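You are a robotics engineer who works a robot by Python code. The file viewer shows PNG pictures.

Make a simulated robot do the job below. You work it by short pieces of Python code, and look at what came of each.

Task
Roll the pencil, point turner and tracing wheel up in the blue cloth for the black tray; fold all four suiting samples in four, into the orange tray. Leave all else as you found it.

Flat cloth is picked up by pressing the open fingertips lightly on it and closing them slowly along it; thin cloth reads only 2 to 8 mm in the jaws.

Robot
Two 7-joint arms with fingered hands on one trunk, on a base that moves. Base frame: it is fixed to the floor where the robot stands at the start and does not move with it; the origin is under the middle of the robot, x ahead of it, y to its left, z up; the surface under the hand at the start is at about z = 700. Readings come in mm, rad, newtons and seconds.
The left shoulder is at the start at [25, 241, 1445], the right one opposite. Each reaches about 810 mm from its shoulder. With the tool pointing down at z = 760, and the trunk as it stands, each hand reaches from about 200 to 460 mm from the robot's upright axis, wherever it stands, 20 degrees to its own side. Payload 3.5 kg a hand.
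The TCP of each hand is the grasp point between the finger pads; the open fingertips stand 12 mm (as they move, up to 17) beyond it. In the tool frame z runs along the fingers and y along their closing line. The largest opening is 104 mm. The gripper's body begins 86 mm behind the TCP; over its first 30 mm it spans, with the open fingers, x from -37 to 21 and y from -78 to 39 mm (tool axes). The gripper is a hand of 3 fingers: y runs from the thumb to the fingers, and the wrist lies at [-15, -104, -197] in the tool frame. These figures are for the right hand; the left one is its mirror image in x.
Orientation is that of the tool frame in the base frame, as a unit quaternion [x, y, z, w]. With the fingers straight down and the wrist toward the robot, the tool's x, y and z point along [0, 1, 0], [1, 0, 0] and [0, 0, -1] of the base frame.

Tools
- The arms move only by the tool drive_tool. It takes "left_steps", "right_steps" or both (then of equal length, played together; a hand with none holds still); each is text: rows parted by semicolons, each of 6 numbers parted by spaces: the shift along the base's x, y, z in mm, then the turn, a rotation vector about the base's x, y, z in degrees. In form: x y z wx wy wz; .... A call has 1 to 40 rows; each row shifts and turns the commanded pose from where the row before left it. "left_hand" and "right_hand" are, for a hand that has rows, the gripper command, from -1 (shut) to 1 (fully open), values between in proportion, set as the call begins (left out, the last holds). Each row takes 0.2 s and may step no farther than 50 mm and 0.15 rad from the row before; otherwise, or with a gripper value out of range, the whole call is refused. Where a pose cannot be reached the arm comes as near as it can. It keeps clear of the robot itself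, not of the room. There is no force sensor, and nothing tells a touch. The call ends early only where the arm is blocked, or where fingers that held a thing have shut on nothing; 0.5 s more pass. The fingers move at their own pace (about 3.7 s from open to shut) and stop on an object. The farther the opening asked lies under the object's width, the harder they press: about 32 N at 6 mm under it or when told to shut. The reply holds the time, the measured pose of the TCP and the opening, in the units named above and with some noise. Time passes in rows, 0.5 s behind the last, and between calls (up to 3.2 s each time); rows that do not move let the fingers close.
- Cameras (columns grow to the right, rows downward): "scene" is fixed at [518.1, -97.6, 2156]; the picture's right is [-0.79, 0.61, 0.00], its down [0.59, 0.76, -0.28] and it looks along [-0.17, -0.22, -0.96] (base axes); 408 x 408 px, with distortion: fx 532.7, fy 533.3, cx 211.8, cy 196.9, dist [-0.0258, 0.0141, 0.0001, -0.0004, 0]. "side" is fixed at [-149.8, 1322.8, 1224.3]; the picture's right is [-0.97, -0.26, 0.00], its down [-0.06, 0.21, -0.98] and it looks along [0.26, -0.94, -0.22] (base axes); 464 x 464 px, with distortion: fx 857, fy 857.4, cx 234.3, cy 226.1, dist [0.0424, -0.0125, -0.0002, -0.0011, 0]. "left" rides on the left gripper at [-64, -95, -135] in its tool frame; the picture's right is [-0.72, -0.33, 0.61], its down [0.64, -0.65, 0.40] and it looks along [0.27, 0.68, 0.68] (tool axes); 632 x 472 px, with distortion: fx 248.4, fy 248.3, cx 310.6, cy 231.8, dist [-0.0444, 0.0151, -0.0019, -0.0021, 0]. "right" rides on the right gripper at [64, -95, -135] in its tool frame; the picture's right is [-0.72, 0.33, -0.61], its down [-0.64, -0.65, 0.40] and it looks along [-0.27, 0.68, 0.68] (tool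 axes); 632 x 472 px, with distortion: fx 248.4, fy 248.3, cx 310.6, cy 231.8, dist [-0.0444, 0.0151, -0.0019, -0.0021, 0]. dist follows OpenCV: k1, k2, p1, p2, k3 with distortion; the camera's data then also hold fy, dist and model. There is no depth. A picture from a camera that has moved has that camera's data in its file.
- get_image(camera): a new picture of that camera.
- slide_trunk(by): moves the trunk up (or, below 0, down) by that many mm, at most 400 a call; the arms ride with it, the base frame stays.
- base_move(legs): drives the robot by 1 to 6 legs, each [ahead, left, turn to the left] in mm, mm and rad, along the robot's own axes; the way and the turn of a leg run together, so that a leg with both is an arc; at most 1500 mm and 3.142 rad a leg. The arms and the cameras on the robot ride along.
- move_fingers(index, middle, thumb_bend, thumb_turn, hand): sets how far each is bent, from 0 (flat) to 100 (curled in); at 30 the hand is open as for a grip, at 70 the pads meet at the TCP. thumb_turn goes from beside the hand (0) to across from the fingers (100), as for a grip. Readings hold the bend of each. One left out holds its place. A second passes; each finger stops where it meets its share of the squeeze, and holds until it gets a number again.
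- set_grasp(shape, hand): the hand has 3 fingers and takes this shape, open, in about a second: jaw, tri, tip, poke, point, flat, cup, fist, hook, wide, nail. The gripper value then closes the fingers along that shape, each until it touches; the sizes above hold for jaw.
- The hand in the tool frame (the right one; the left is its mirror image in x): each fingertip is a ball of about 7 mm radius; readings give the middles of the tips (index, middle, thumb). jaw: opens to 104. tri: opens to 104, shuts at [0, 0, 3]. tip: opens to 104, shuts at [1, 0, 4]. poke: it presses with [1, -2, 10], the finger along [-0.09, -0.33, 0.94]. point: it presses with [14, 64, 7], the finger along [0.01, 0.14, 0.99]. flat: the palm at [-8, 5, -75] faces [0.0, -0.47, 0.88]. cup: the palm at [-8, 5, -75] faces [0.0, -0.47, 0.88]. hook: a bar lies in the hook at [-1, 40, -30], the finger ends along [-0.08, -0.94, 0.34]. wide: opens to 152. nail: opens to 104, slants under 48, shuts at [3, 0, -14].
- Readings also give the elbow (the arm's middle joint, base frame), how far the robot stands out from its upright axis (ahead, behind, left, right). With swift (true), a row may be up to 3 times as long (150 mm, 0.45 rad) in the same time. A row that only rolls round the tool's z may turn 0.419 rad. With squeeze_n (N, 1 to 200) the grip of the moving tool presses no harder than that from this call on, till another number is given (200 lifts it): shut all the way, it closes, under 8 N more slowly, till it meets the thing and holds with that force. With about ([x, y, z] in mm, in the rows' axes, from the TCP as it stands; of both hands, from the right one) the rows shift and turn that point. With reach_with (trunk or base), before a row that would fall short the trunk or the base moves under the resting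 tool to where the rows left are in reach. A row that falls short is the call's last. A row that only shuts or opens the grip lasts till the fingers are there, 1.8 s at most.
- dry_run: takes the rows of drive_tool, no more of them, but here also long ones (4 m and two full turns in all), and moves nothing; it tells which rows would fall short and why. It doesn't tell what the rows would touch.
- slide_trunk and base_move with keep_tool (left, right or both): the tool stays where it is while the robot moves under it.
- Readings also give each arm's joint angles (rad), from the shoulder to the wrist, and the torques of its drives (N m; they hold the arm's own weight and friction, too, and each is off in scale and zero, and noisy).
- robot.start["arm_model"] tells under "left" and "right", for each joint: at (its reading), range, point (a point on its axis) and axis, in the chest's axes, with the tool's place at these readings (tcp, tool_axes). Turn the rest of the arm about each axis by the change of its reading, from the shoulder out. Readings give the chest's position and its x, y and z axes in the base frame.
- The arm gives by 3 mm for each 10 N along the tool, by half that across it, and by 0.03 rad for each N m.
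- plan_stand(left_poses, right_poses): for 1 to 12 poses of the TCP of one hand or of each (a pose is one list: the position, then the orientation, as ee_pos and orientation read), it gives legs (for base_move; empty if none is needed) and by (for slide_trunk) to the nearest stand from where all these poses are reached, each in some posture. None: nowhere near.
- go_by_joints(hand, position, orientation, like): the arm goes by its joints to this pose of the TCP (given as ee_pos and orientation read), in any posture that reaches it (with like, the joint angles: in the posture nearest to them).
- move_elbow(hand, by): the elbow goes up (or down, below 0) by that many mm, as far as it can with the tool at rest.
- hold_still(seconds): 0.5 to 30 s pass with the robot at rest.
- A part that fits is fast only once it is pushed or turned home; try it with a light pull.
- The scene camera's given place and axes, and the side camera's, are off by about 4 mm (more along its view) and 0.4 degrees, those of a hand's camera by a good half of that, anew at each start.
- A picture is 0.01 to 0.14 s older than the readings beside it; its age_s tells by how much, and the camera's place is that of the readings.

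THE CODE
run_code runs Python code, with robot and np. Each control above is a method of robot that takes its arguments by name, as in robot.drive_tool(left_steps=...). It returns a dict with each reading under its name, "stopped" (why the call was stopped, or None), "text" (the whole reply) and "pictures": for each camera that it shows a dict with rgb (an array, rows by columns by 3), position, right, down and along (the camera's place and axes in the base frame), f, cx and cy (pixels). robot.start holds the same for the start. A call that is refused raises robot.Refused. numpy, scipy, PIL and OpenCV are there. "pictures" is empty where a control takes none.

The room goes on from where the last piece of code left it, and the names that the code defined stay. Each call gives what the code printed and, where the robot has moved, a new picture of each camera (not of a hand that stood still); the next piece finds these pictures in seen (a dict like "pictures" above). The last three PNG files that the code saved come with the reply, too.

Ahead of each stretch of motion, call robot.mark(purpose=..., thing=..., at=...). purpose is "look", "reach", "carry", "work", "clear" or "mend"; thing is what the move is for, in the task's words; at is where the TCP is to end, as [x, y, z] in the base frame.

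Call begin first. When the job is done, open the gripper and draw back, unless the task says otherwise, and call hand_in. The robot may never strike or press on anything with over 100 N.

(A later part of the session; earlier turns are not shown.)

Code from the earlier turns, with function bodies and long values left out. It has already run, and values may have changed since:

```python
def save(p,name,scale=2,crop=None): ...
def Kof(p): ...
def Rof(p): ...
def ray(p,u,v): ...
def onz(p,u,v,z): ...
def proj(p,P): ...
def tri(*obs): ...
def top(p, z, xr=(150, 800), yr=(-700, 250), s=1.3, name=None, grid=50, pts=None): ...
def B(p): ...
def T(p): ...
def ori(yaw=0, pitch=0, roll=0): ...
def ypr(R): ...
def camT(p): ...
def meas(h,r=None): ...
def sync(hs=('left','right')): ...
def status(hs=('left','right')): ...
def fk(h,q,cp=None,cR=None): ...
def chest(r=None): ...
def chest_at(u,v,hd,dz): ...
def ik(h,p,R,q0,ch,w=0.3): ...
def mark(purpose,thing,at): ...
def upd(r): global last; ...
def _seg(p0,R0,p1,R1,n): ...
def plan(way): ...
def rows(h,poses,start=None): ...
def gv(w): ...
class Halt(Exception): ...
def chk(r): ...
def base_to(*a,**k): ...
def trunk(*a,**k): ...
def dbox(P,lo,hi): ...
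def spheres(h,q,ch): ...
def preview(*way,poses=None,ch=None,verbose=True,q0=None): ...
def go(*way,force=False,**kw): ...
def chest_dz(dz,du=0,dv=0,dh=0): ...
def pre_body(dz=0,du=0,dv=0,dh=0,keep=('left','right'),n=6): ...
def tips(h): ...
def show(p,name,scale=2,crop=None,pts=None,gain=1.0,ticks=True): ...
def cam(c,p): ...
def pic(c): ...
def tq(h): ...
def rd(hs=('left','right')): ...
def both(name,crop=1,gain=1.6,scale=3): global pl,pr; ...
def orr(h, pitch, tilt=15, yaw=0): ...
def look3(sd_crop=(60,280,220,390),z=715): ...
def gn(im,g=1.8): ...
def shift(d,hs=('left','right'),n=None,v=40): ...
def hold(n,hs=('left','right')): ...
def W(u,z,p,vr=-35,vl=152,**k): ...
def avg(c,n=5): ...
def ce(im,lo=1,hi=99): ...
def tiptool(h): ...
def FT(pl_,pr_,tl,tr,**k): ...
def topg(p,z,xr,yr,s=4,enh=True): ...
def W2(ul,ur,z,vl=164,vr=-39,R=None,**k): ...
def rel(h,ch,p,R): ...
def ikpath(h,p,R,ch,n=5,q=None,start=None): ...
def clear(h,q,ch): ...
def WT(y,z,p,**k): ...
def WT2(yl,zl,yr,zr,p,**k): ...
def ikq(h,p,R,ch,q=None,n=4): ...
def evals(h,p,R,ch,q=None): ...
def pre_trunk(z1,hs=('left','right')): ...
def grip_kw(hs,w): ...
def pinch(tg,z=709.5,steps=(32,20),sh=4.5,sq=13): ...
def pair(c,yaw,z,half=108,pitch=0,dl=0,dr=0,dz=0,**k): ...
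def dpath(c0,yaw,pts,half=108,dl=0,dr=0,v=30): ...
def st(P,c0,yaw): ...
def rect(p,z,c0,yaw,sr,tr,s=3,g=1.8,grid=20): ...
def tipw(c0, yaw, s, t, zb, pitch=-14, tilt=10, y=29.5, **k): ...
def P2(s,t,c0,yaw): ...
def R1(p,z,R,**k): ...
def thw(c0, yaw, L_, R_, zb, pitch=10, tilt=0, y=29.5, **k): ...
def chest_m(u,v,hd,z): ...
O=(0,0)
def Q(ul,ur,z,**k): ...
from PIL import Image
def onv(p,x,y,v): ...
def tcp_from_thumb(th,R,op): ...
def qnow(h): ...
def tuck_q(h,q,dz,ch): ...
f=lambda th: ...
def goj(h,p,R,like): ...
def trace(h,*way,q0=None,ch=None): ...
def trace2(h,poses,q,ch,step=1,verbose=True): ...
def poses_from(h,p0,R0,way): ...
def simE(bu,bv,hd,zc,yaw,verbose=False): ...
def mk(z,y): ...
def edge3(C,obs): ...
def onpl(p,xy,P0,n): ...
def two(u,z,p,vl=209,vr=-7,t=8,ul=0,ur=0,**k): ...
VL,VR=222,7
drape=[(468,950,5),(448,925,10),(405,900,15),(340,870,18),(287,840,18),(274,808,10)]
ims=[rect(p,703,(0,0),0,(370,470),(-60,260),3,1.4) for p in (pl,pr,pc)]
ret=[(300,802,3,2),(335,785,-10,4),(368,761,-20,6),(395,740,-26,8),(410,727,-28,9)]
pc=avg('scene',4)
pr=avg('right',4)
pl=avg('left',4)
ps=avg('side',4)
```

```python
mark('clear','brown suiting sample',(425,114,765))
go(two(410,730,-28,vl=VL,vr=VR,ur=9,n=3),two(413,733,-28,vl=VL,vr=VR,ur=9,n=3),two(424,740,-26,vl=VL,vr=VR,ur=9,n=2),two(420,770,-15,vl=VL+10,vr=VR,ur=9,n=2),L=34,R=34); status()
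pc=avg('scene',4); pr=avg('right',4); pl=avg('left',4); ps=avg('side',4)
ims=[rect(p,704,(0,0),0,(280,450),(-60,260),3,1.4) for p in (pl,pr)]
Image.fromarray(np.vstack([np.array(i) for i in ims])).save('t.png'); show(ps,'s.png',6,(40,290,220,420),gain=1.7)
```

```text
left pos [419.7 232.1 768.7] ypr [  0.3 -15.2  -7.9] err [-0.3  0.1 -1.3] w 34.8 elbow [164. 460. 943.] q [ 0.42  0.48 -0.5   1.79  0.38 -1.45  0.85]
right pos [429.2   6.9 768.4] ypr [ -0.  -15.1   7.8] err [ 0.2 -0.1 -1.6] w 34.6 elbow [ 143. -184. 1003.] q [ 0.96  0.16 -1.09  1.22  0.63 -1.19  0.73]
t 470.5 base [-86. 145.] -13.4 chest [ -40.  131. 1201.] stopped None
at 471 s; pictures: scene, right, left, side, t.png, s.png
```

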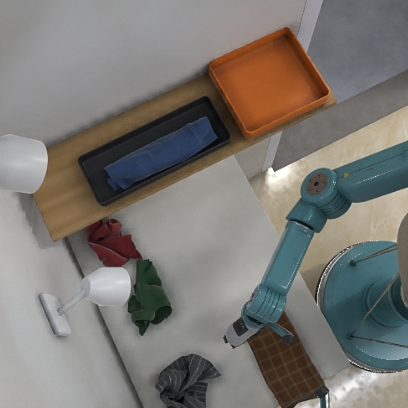

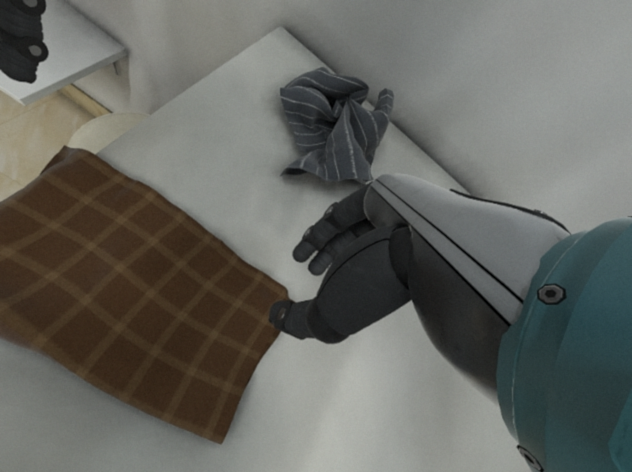

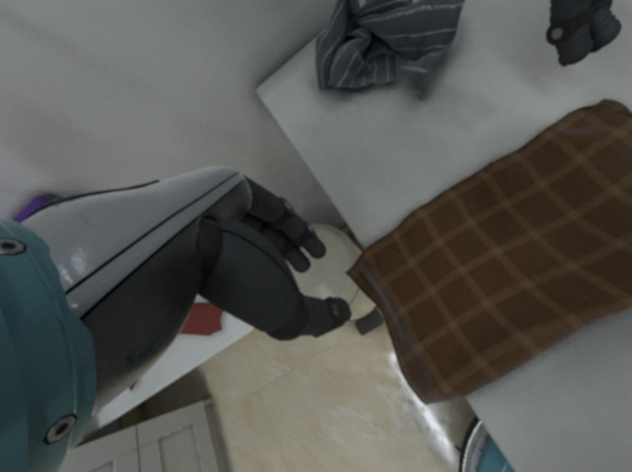

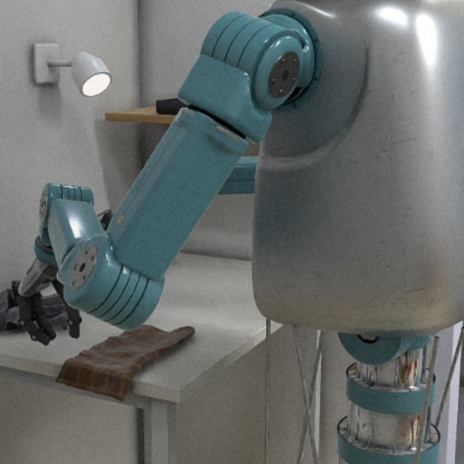

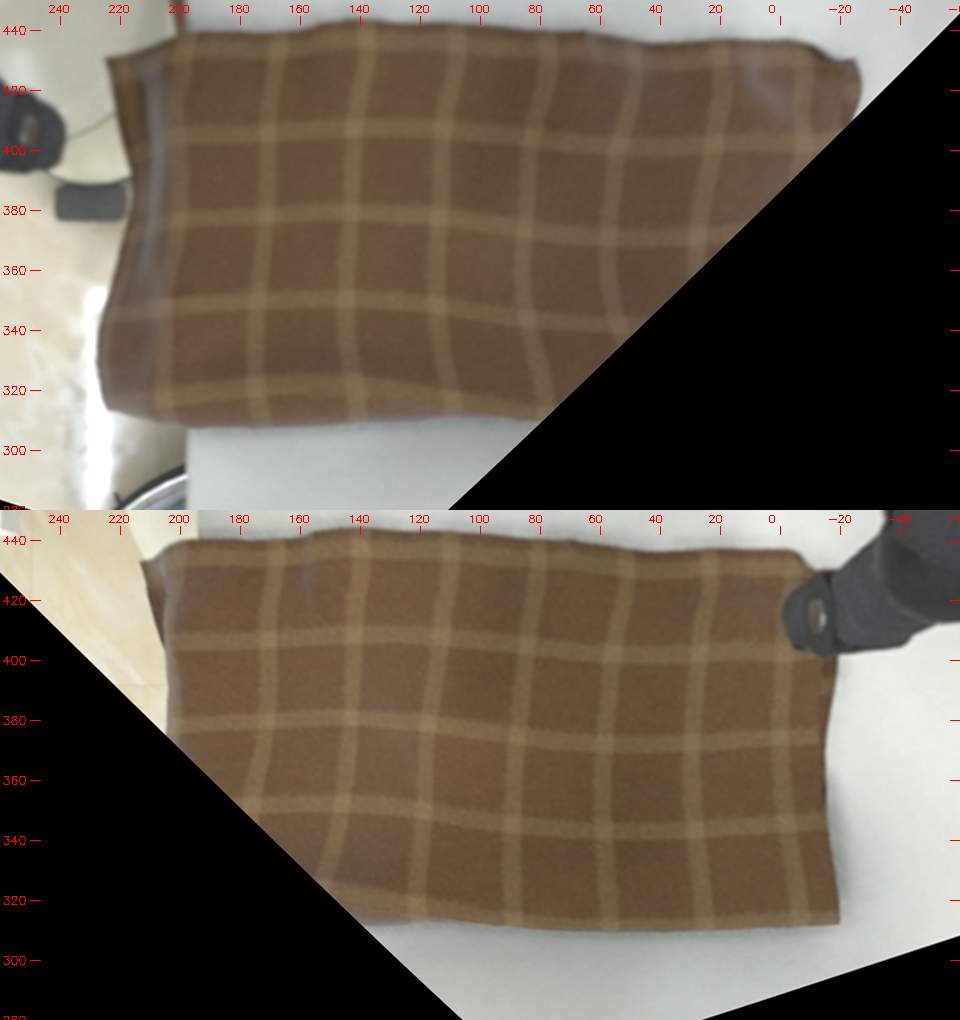

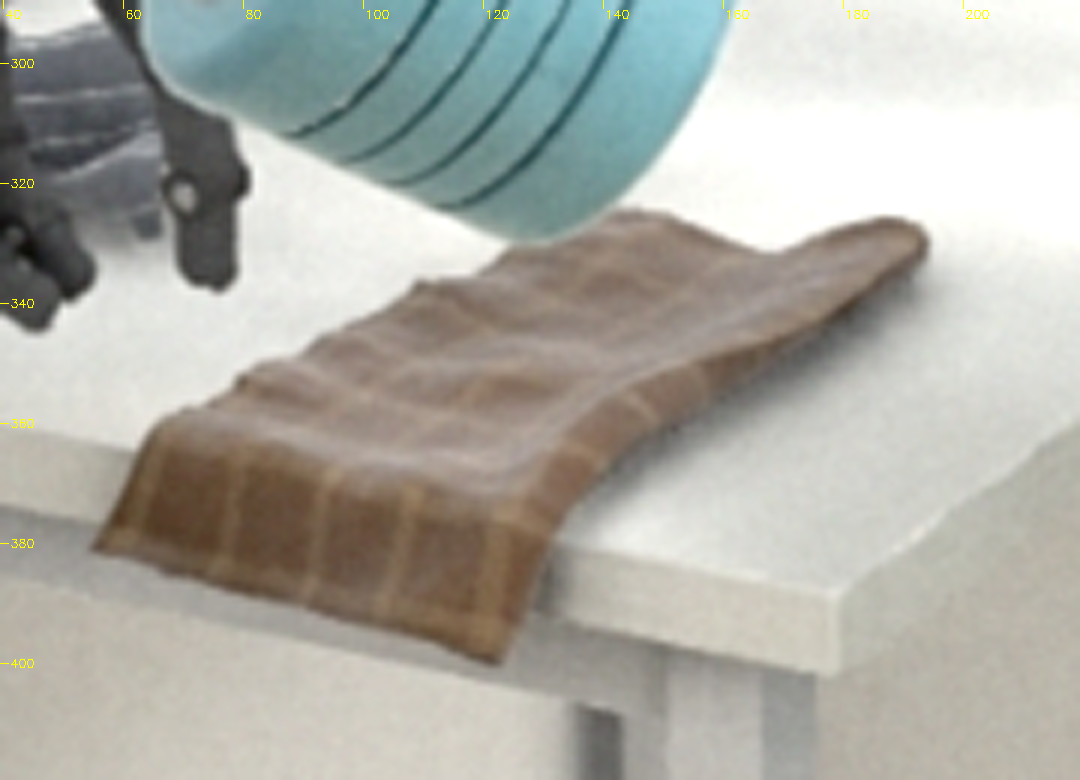

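```python
mark('work','brown suiting sample (level the edges)',(360,90,714))
Y=24.8
w=lambda sl,sr,zb,**k: thw(O,0,(sl,168),(sr,12),zb,pitch=10,tilt=5,y=Y,**k)
print(w(350,350,725))
go(w(352,350,730,v=25),w(352,350,706,n=2),w(352,350,700.6,n=2),w(338,343,700.6,n=4),w(338,343,712,n=2),w(340,345,735,n=2)); status()
pc=avg('scene',4); pr=avg('right',4); pl=avg('left',4); ps=avg('side',4)
ims=[rect(p,704,(0,0),0,(280,450),(-60,260),3,1.4) for p in (pl,pr)]
Image.fromarray(np.vstack([np.array(i) for i in ims])).save('t.png'); show(ps,'s.png',6,(40,290,220,420),gain=1.7)
```

```text
{'left': (array([373.86967261, 168.27889838, 739.44586765]), Rotation.from_matrix(array([[ 1.51344359e-02,  9.84807753e-01,  1.72987394e-01],
                            [ 9.96194698e-01,  3.12250226e-17, -8.71557427e-02],
                            [-8.58316512e-02,  1.73648178e-01, -9.81060262e-01]]))), 'right': (array([373.86967261,  11.72110162, 739.44586765]), Rotation.from_matrix(array([[-1.51344359e-02,  9.84807753e-01,  1.72987394e-01],
                            [ 9.96194698e-01, -3.16587034e-17,  8.71557427e-02],
                            [ 8.58316512e-02,  1.73648178e-01, -9.81060262e-01]])))}
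left pos [364.  167.9 747.8] ypr [ 0.2 10.  -4.8] err [ 0.1 -0.4 -1.6] w 35.6 elbow [ 82. 438. 908.] q [ 0.16  0.36 -0.75  1.96 -0.41 -1.25  1.14]
right pos [369.2  11.2 748.9] ypr [-0.3  9.9  4.9] err [ 0.4 -0.5 -0.5] w 35.6 elbow [  46. -226.  946.] q [ 0.62  0.38 -1.18  1.72 -0.06 -1.04  1.1 ]
t 474.2 base [-86. 145.] -13.4 chest [ -40.  131. 1200.] stopped None
at 474 s; pictures: scene, right, left, side, t.png, s.png
```

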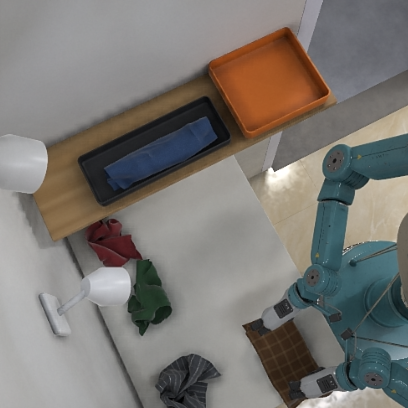

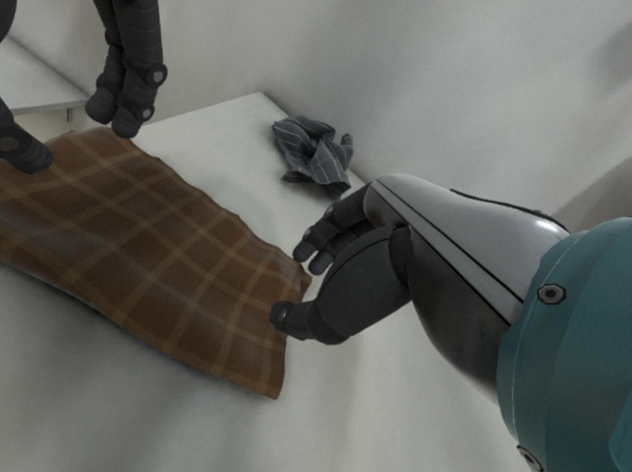

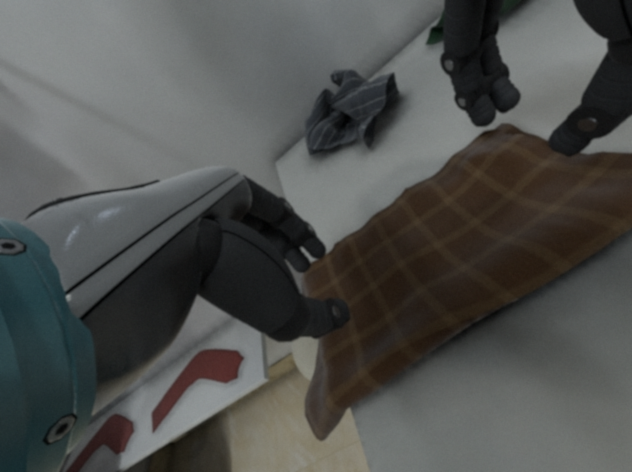

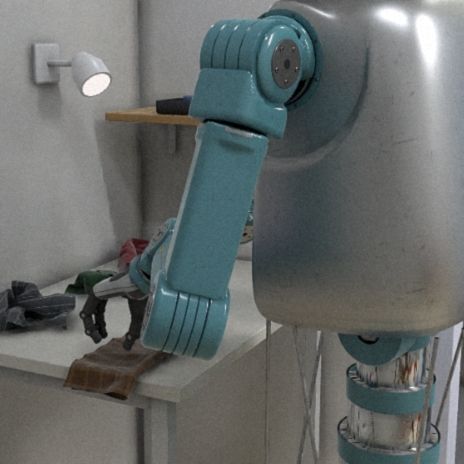

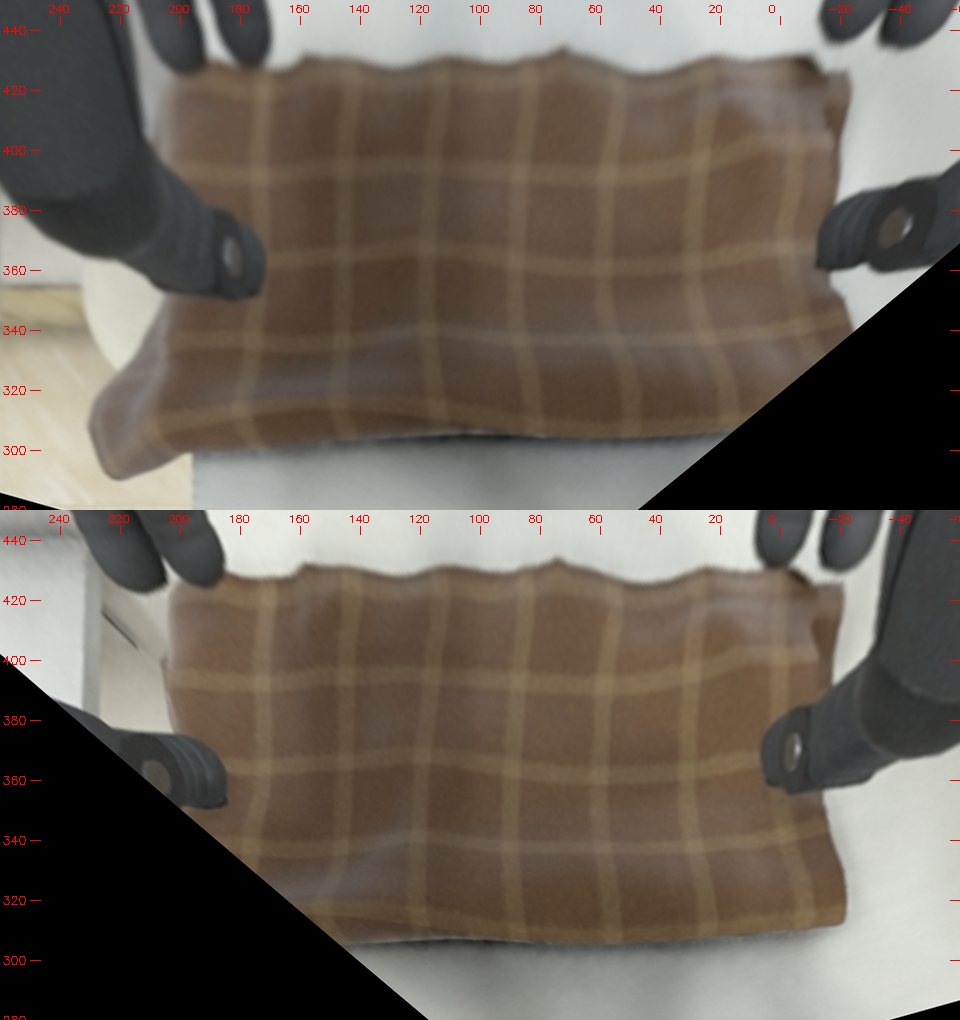

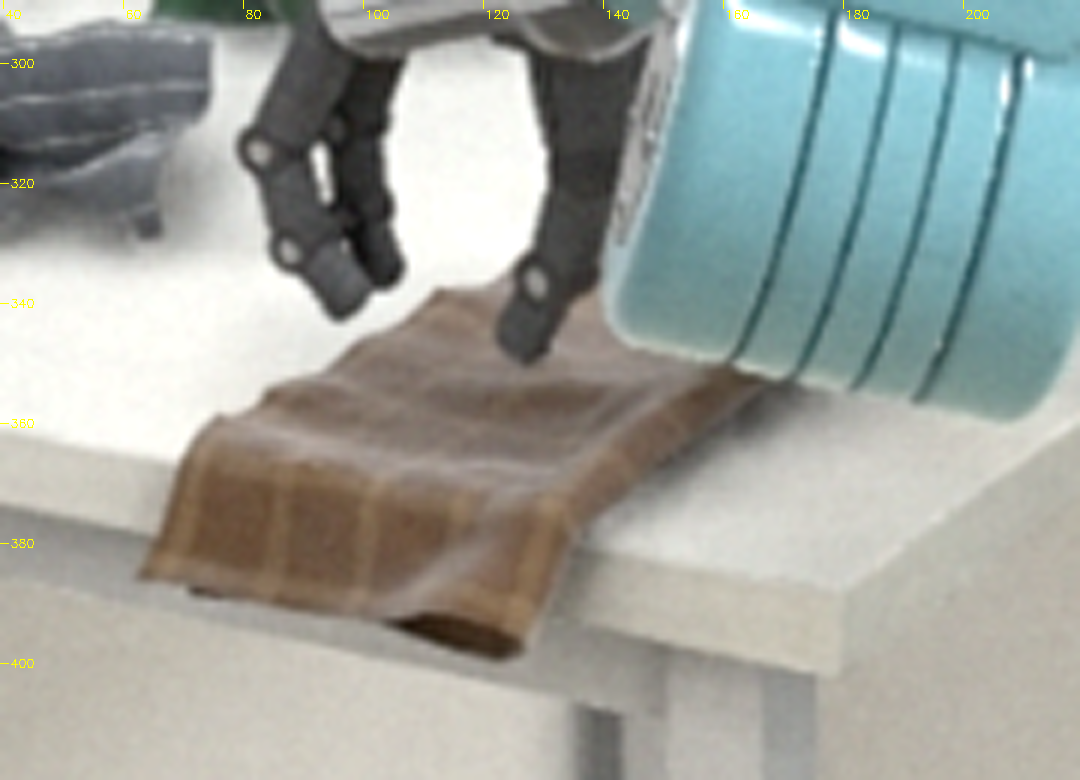

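```python
RL=ori(-90,50)
pre=tcp_from_thumb([361,246,653],RL,76); print(pre)
wl=[dict(left=([372,200,770],ori(-50,0)),v=35),dict(left=([366,225,755],ori(-90,15)),v=35),dict(left=(pre+np.array([0,4,35]),RL),v=35),dict(left=(pre,RL),v=25)]
q=trace('left',*wl)
print()
wr=[dict(right=([270,-30,775],ori(0,0)),v=40),dict(right=([150,-100,775],ori(45,0)),v=40)]
q=trace('right',*wr)
```

```text
[361.         219.05129709 689.78338499]
[365. 173. 752.] [ 96. 460. 918.] (110, 'table', 14) [ 0.19  0.44 -0.76  1.99 -0.28 -1.21  1.05]
[366. 177. 755.] [112. 478. 929.] (113, 'table', 14) [ 0.23  0.52 -0.78  2.01 -0.15 -1.16  0.96]
[367. 182. 758.] [128. 495. 942.] (116, 'table', 14) [ 0.28  0.6  -0.8   2.02 -0.01 -1.11  0.87]
[369. 186. 761.] [144. 510. 957.] (119, 'table', 14) [ 0.34  0.67 -0.84  2.02  0.13 -1.05  0.77]
[370. 191. 764.] [160. 521. 973.] (122, 'table', 14) [ 0.41  0.74 -0.88  2.01  0.28 -0.99  0.66]
[371. 195. 767.] [175. 530. 989.] (124, 'table', 14) [ 0.49  0.79 -0.93  1.99  0.43 -0.94  0.53]
[372. 200. 770.] [ 190.  536. 1005.] (127, 'table', 14) [ 0.58  0.83 -0.99  1.97  0.59 -0.89  0.39]
[371. 204. 768.] [ 190.  547. 1016.] (125, 'table', 14) [ 0.6   0.89 -1.02  1.93  0.72 -0.76  0.22]
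[370. 208. 765.] [ 192.  555. 1027.] (123, 'table', 14) [ 0.63  0.93 -1.07  1.89  0.91 -0.63 -0.01]
[369. 212. 762.] [ 197.  560. 1037.] (121, 'table', 14) [ 0.68  0.96 -1.13  1.83  1.16 -0.54 -0.3 ]
[368. 217. 760.] [ 201.  562. 1044.] (120, 'table', 14) [ 0.72  0.98 -1.19  1.77  1.49 -0.5  -0.68]
[367. 221. 758.] [ 202.  560. 1043.] (119, 'table', 14) [ 0.72  0.97 -1.18  1.69  1.78 -0.54 -1.05]
[366. 225. 755.] [ 203.  556. 1039.] (118, 'table', 14) [ 0.72  0.95 -1.16  1.6   1.98 -0.65 -1.34]
[365. 225. 749.] [ 180.  551. 1012.] (114, 'table', 14) [ 0.53  0.89 -0.92  1.51  2.1  -0.75 -1.56]
[364. 224. 743.] [162. 538. 987.] (109, 'table', 14) [ 0.41  0.8  -0.75  1.4   2.18 -0.88 -1.74]
[363. 224. 737.] [152. 521. 969.] (105, 'table', 14) [ 0.36  0.71 -0.64  1.26  2.26 -1.01 -1.9 ]
[362. 223. 731.] [151. 500. 955.] (100, 'table', 14) [ 0.36  0.62 -0.57  1.08  2.33 -1.17 -2.04]
[361. 223. 725.] [159. 473. 945.] (96, 'table', 14) [ 0.4   0.52 -0.52  0.86  2.38 -1.35 -2.17]
[361. 221. 707.] [171. 455. 943.] (83, 'table', 14) [ 0.45  0.47 -0.55  0.7   2.38 -1.4  -2.24]
[361. 219. 690.] [191. 426. 946.] (71, 'table', 14) [ 0.54  0.39 -0.57  0.44  2.37 -1.5  -2.35]

[336.  -2. 758.] [  32. -245.  949.] (69, 'shelf', 5) [ 0.6   0.45 -1.17  1.87 -0.02 -1.15  1.07]
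[303. -16. 766.] [  20. -261.  954.] (54, 'shelf', 5) [ 0.58  0.52 -1.18  1.99  0.02 -1.26  1.06]
[270. -30. 775.] [  11. -278.  962.] (38, 'shelf', 5) [ 0.58  0.59 -1.2   2.11  0.07 -1.37  1.07]
[253. -40. 775.] [  -6. -298.  972.] (23, 'shelf', 5) [ 0.55  0.68 -1.19  2.17  0.11 -1.27  0.98]
[236. -50. 775.] [ -22. -318.  986.] (12, 'shelf', 5) [ 0.54  0.77 -1.19  2.22  0.16 -1.17  0.9 ]
[219. -60. 775.] [ -36. -336. 1002.] (8, 'shelf', 5) [ 0.52  0.87 -1.2   2.25  0.21 -1.06  0.8 ]
[201. -70. 775.] [ -49. -352. 1019.] (12, 'shelf', 5) [ 0.51  0.95 -1.21  2.28  0.27 -0.95  0.7 ]
[184. -80. 775.] [ -61. -365. 1037.] (21, 'shelf', 5) [ 0.51  1.04 -1.21  2.3   0.34 -0.84  0.58]
[167. -90. 775.] [ -72. -376. 1055.] (20, 'shelf', 7) [ 0.5   1.12 -1.22  2.31  0.44 -0.74  0.43]
[ 150. -100.  775.] [ -82. -384. 1072.] (20, 'shelf', 7) [ 0.5   1.19 -1.24  2.31  0.56 -0.65  0.25]
at 474 s; pictures: none, as the robot has not moved
```

```python
RL=ori(-90,46); OP=80
pre=tcp_from_thumb([361,240,654],RL,OP); print(pre)
mark('reach','brown suiting sample (both layers at the end)',(361,204,712))
wl=[dict(left=([372,200,770],ori(-50,0)),v=35),dict(left=([366,222,755],ori(-90,12)),v=35),dict(left=(pre+np.array([0,6,35]),RL),v=35),dict(left=(pre,RL),v=25)]
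go(*wl,L=OP); status(['left'])
pl=avg('left',4); ps=avg('side',5)
show(pl,'l.png',4,(230,170,480,400),gain=1.5); show(ps,'s.png',6,(20,290,220,440),gain=1.5)
```

```text
[361.         209.1617468  690.25261563]
left pos [361.6 208.3 688.9] ypr [-89.7  46.1  -0.3] err [ 0.6 -0.9 -1.4] w 79.4 elbow [177. 448. 945.] q [ 0.49  0.46 -0.66  0.67  2.42 -1.32 -2.26]
t 478.7 base [-86. 145.] -13.4 chest [ -40.  131. 1200.] stopped None
at 479 s; pictures: scene, left, side, l.png, s.png
```

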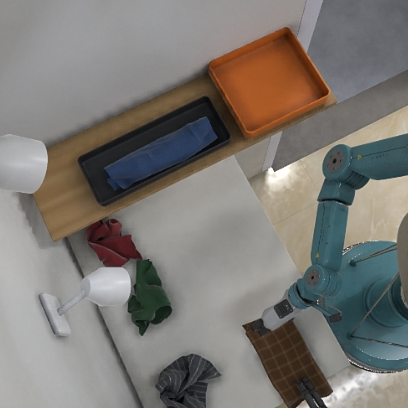

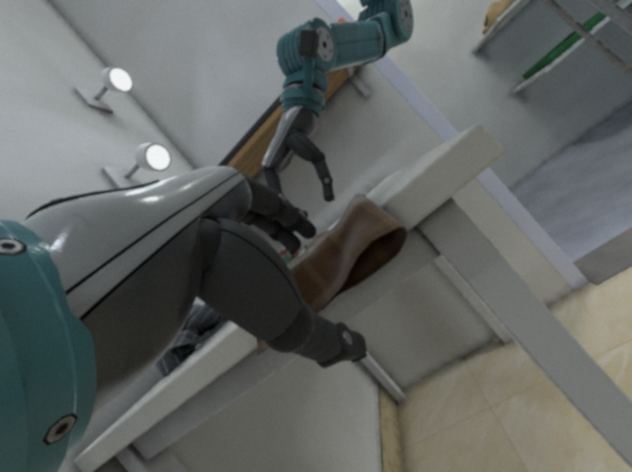

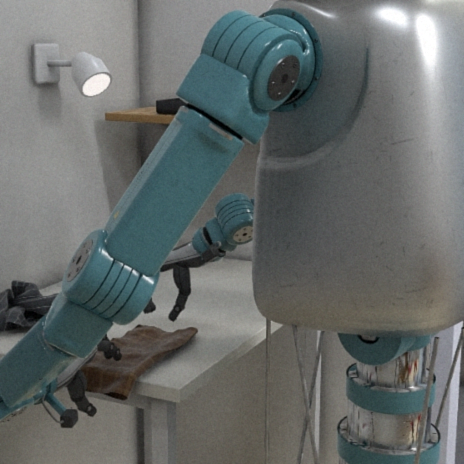

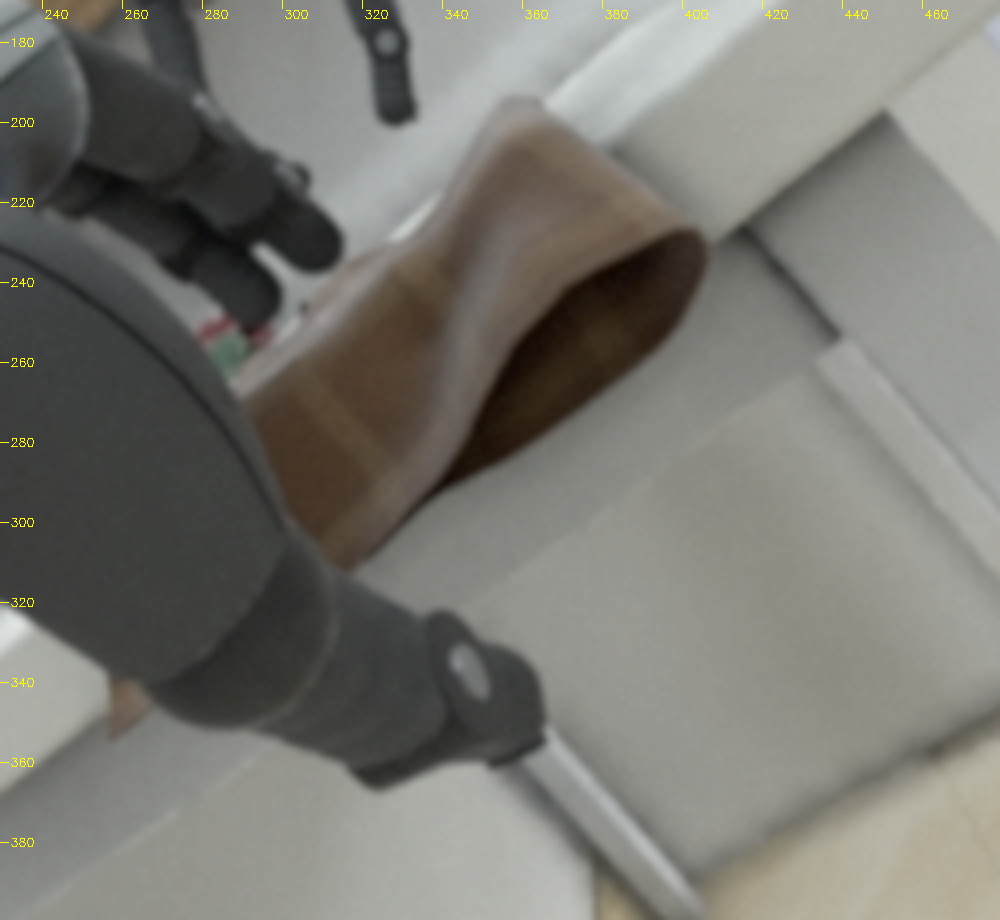

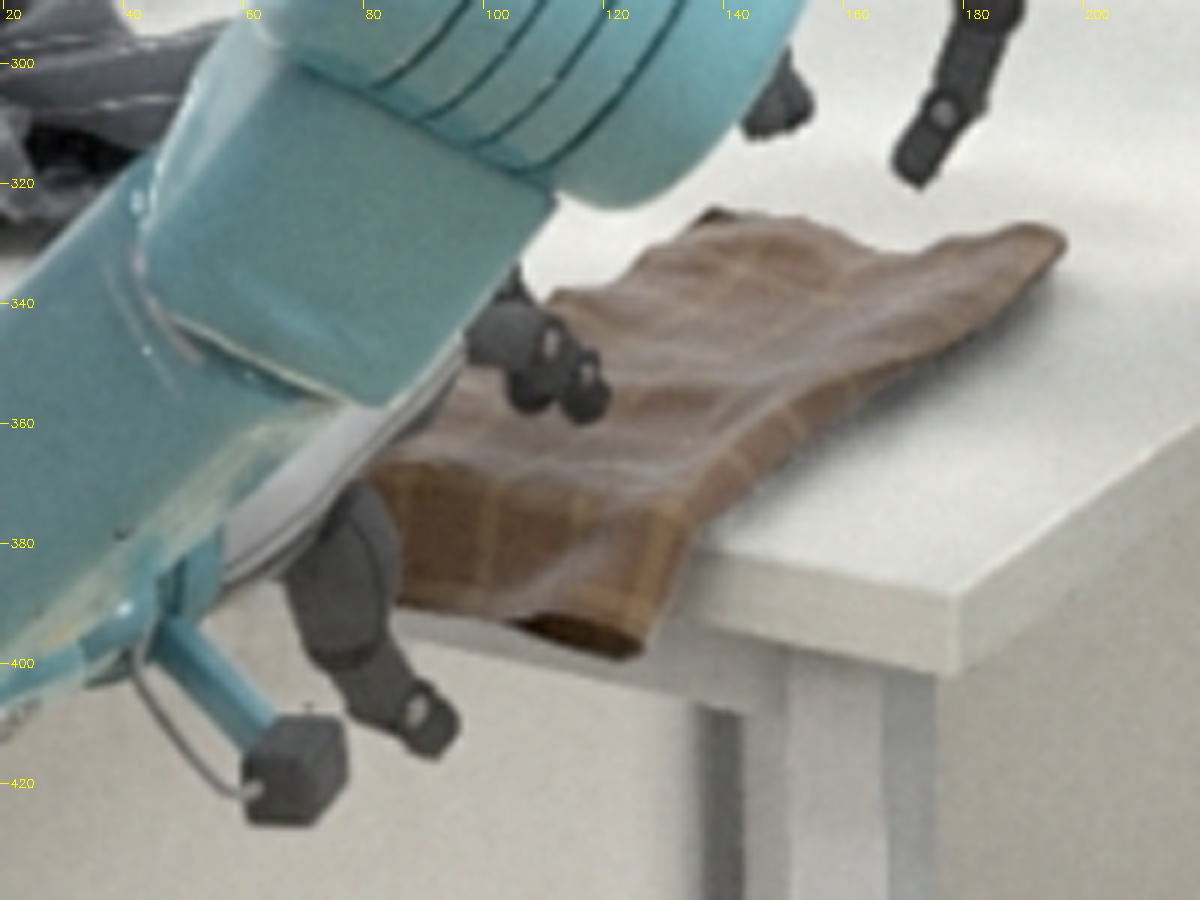

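```python
f=lambda th: (tcp_from_thumb(th,RL,OP),RL)
go(dict(left=f([361,198,654.5]),v=18),dict(left=f([361,208.5,671]),n=2),dict(left=f([361,209,702]),n=3))
status(['left'])
pl=avg('left',4); ps=avg('side',5)
show(pl,'l.png',4,(230,190,480,430),gain=1.5); show(ps,'s.png',6,(20,290,220,440),gain=1.5)
```

```text
left pos [361.8 177.3 736.6] ypr [-89.6  45.7  -0.3] err [ 0.8 -0.8 -1.7] w 79.4 elbow [161. 484. 952.] q [ 0.41  0.58 -0.69  1.09  2.43 -1.08 -2.07]
t 480.8 base [-86. 145.] -13.4 chest [ -40.  131. 1200.] stopped None
at 481 s; pictures: scene, left, side, l.png, s.png
```

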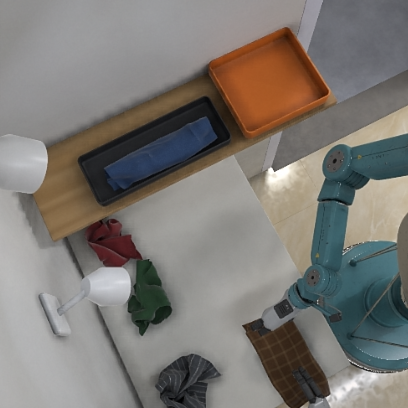

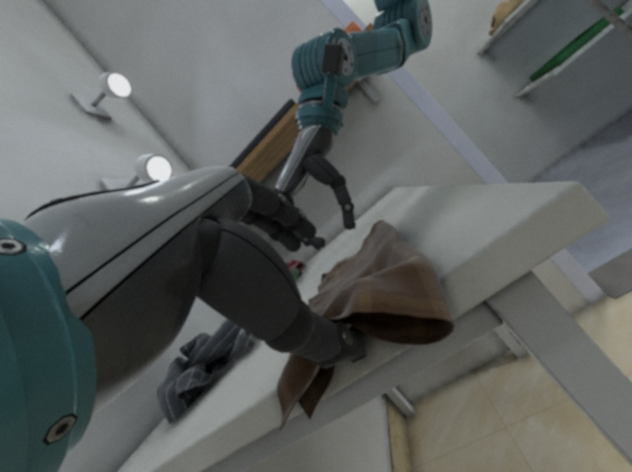

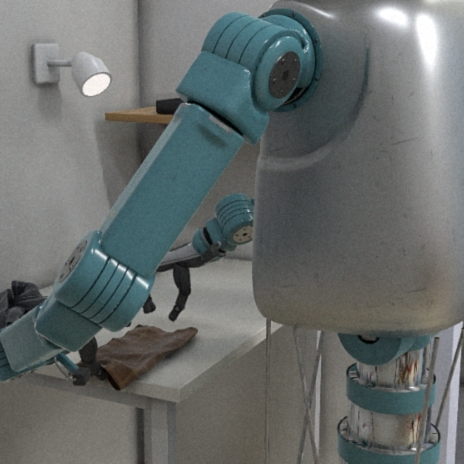

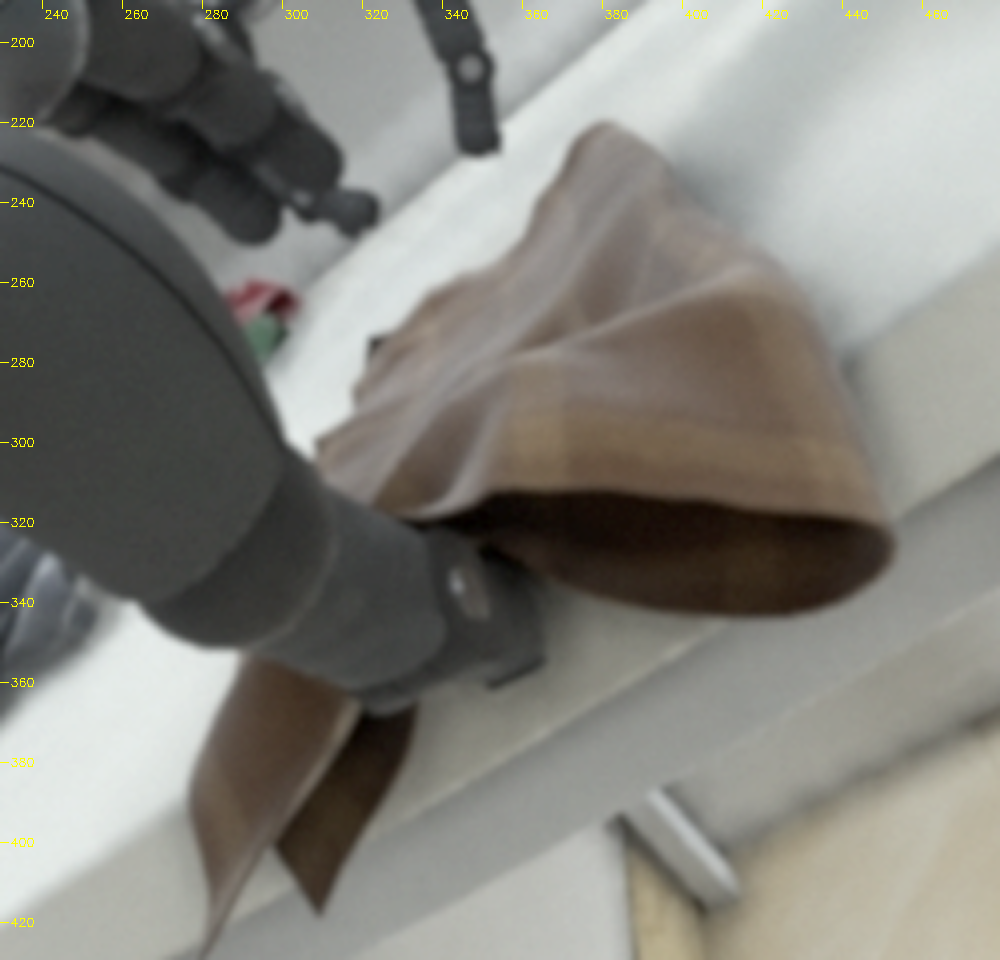

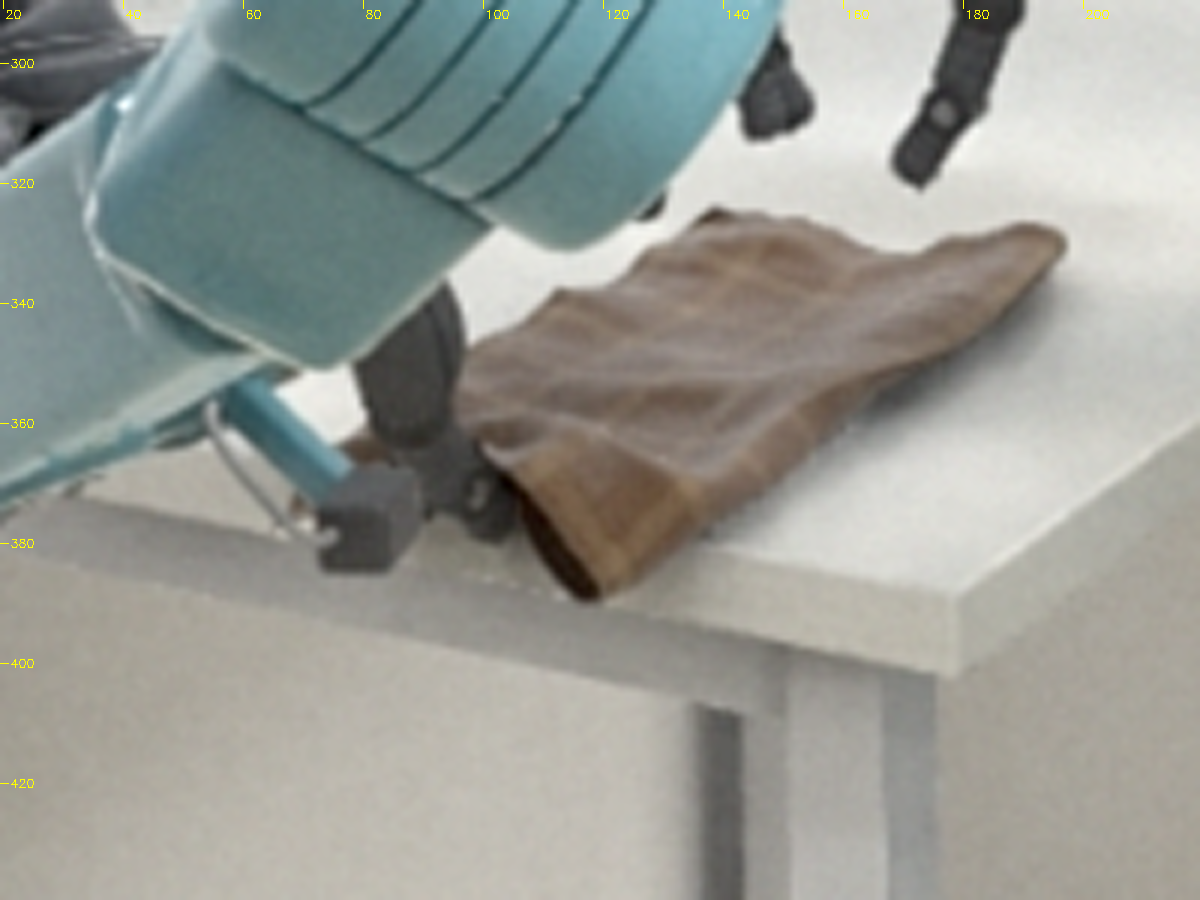

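```python
go(dict(left=([361,205,713.5],RL),n=14),dict(left=([361,205,713.5],RL),n=2),L=0,squeeze_n=13)
print(np.round(tiptool('left'),1))
pl=avg('left',3); show(pl,'l0.png',4,(230,170,480,410),gain=1.5)
mark('carry','brown suiting sample',(100,-460,1340))
go(dict(left=([361,200,750],ori(-90,38)),v=20),dict(left=([361,175,830],ori(-90,22)),v=28),dict(left=([361,150,900],ori(-90,12)),v=28),dict(left=([361,150,960],ori(-90,10)),v=20)); status(['left'])
pl=avg('left',3); ps=avg('side',3); pr=avg('right',3)
show(pl,'l.png',2,gain=1.5); show(ps,'s.png',5,(20,150,240,400),gain=1.5)
```

```text
[[ -5.1   1.8   3.8]
 [ 11.2   1.    4.6]
 [  0.6 -10.8   4.6]]
left pos [360.5 149.4 958.1] ypr [-89.9  10.   -0.2] err [-0.5 -0.6 -1.9] w 0.0 elbow [ 261.  540. 1106.] q [ 1.16  0.93 -1.13  2.03  1.59 -0.93 -0.41]
t 487.2 base [-86. 145.] -13.4 chest [ -40.  131. 1201.] stopped None
at 487 s; pictures: scene, left, side, l0.png, l.png, s.png
```

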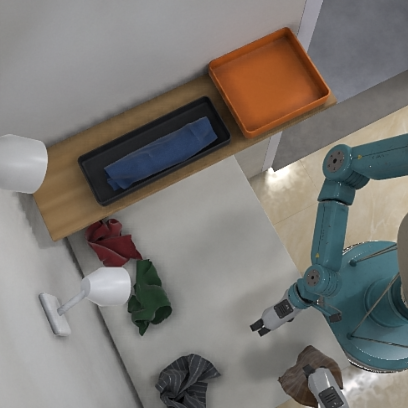

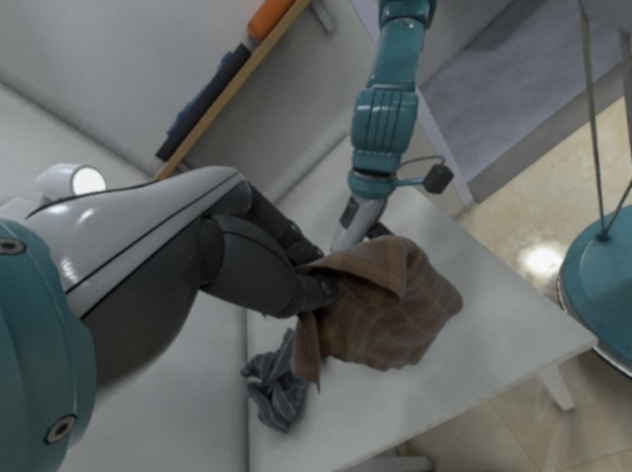

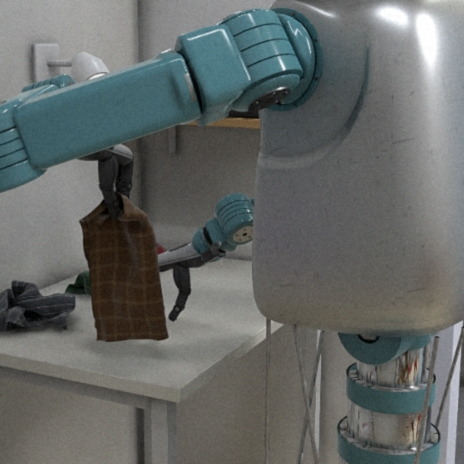

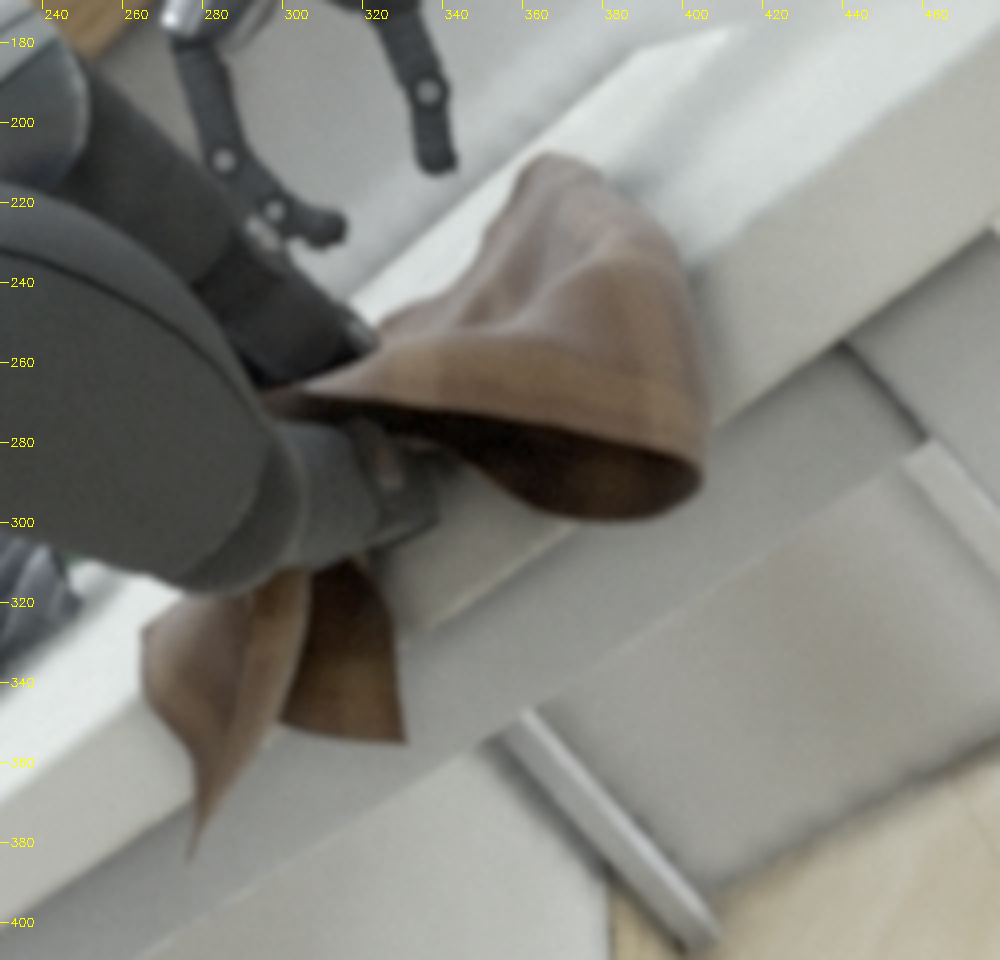

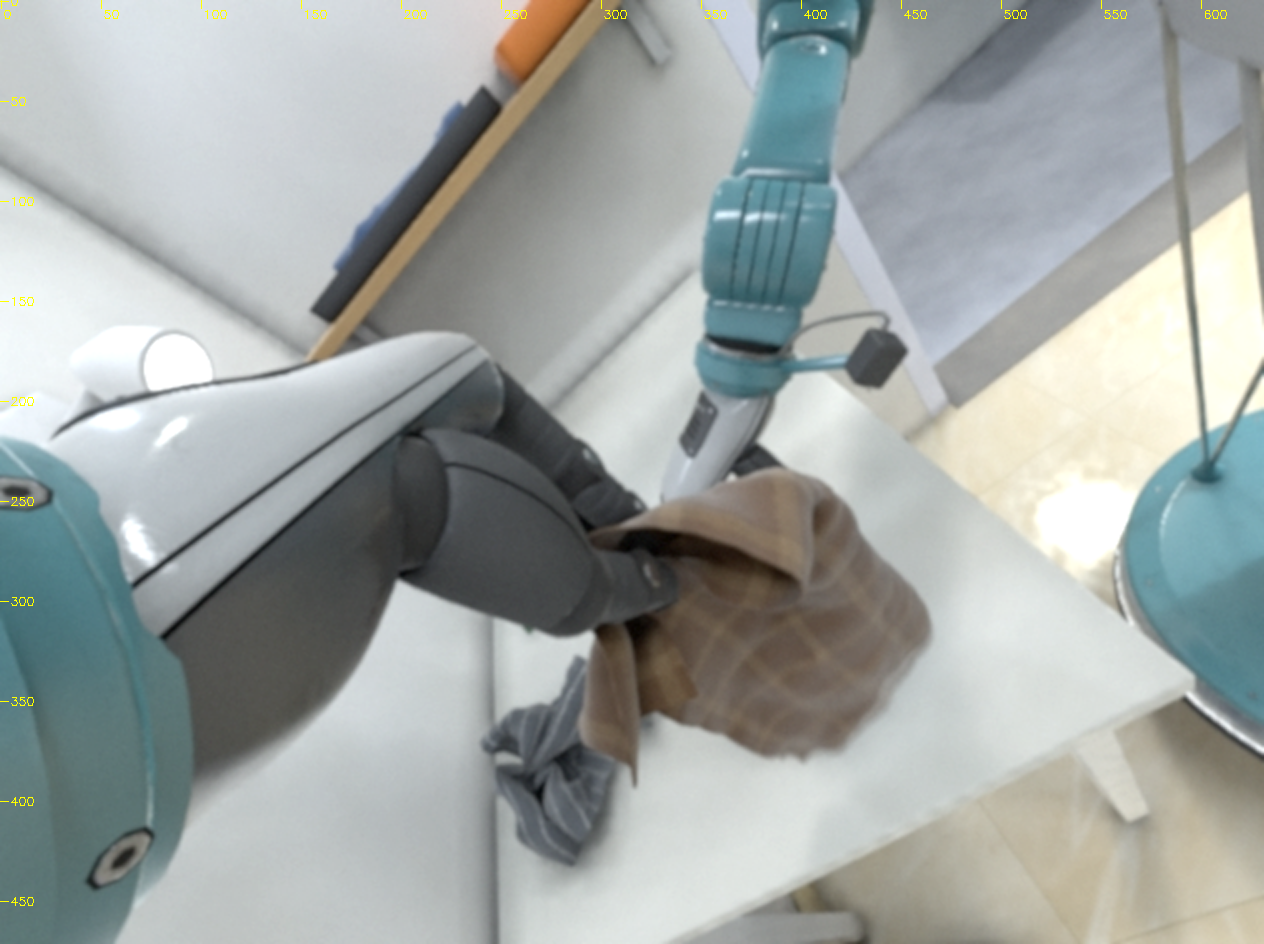

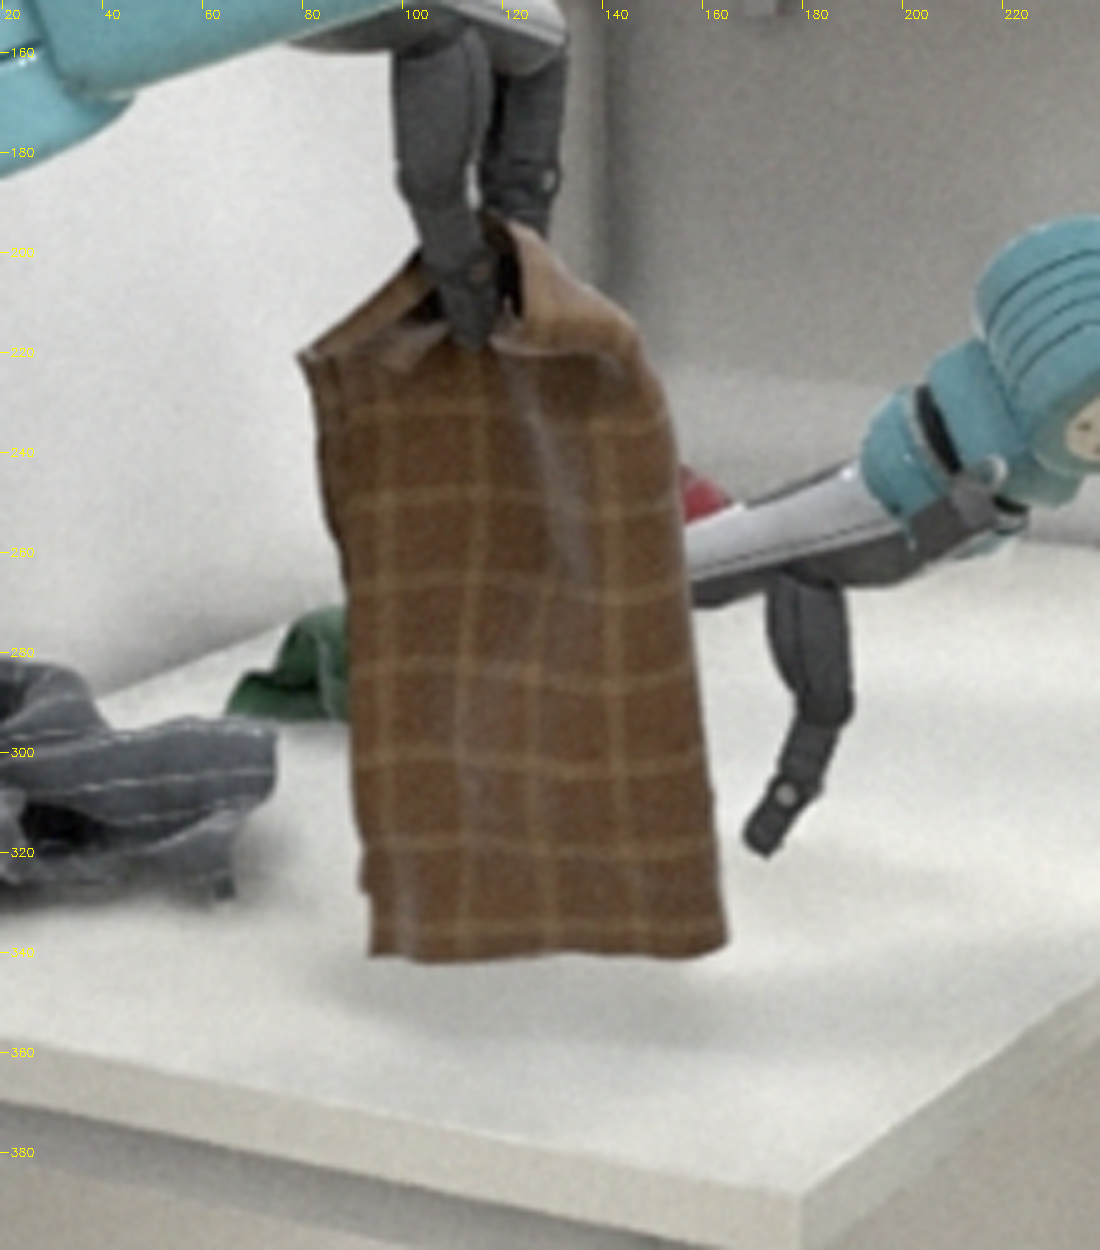

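```python
pre_trunk(1500)
trunk(300); status()
way=[dict(left=([361,150,1348],ori(-105,15)),right=([135,-160,1110],ori(45,5)),v=35)]
preview(*way); go(*way,dry=True)
```

```text
left (1251, (326, 'wall', 11), [254.0, 537.0, 1157.0]) (1500, (326, 'wall', 11), [237.0, 529.0, 1410.0])
right (1301, (61, 'shelf', 5), [38.0, -219.0, 1056.0]) (1500, (148, 'otray', 5), [33.0, -212.0, 1264.0])
left pos [ 361.   149.3 1257.2] ypr [-90.    9.8   0.4] err [0. 0. 0.] w 0.0 elbow [ 223.  510. 1363.] q [ 0.87  0.74 -0.84  1.83  1.52 -1.15 -0.53]
right pos [ 369.3   11.4 1047.9] ypr [-0.2  9.8  5.2] err [0. 0. 0.] w 35.6 elbow [ -18. -145. 1220.] q [ 0.31  0.14 -0.73  1.54 -0.06 -0.93  0.62]
t 493.1 base [-86. 145.] -13.4 chest [ -84.  141. 1501.] stopped None
left 9 rows; clearance (287, 'wall', 11, 8) ik err 0.0 end elbow [ 249.  478. 1383.] q [ 1.01  0.63 -0.67  1.68  1.77 -1.45 -0.74] ext 431
right 9 rows; clearance (149, 'rwall', 5, 8) ik err 0.0 end elbow [-208. -331. 1329.] q [-0.34  0.97 -0.13  2.2   1.19 -0.88 -0.58] ext 315
9 rows every row is in reach
left fingertips at the last pose, as now bent (base frame): [[376.0, 81.0, 1346.0], [390.0, 76.0, 1346.0], [387.0, 90.0, 1343.0]]
right fingertips at the last pose, as now bent (base frame): [[121.0, -163.0, 1109.0], [131.0, -177.0, 1109.0], [84.0, -196.0, 1105.0]]
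at 493 s; pictures: scene, right, left, side
```

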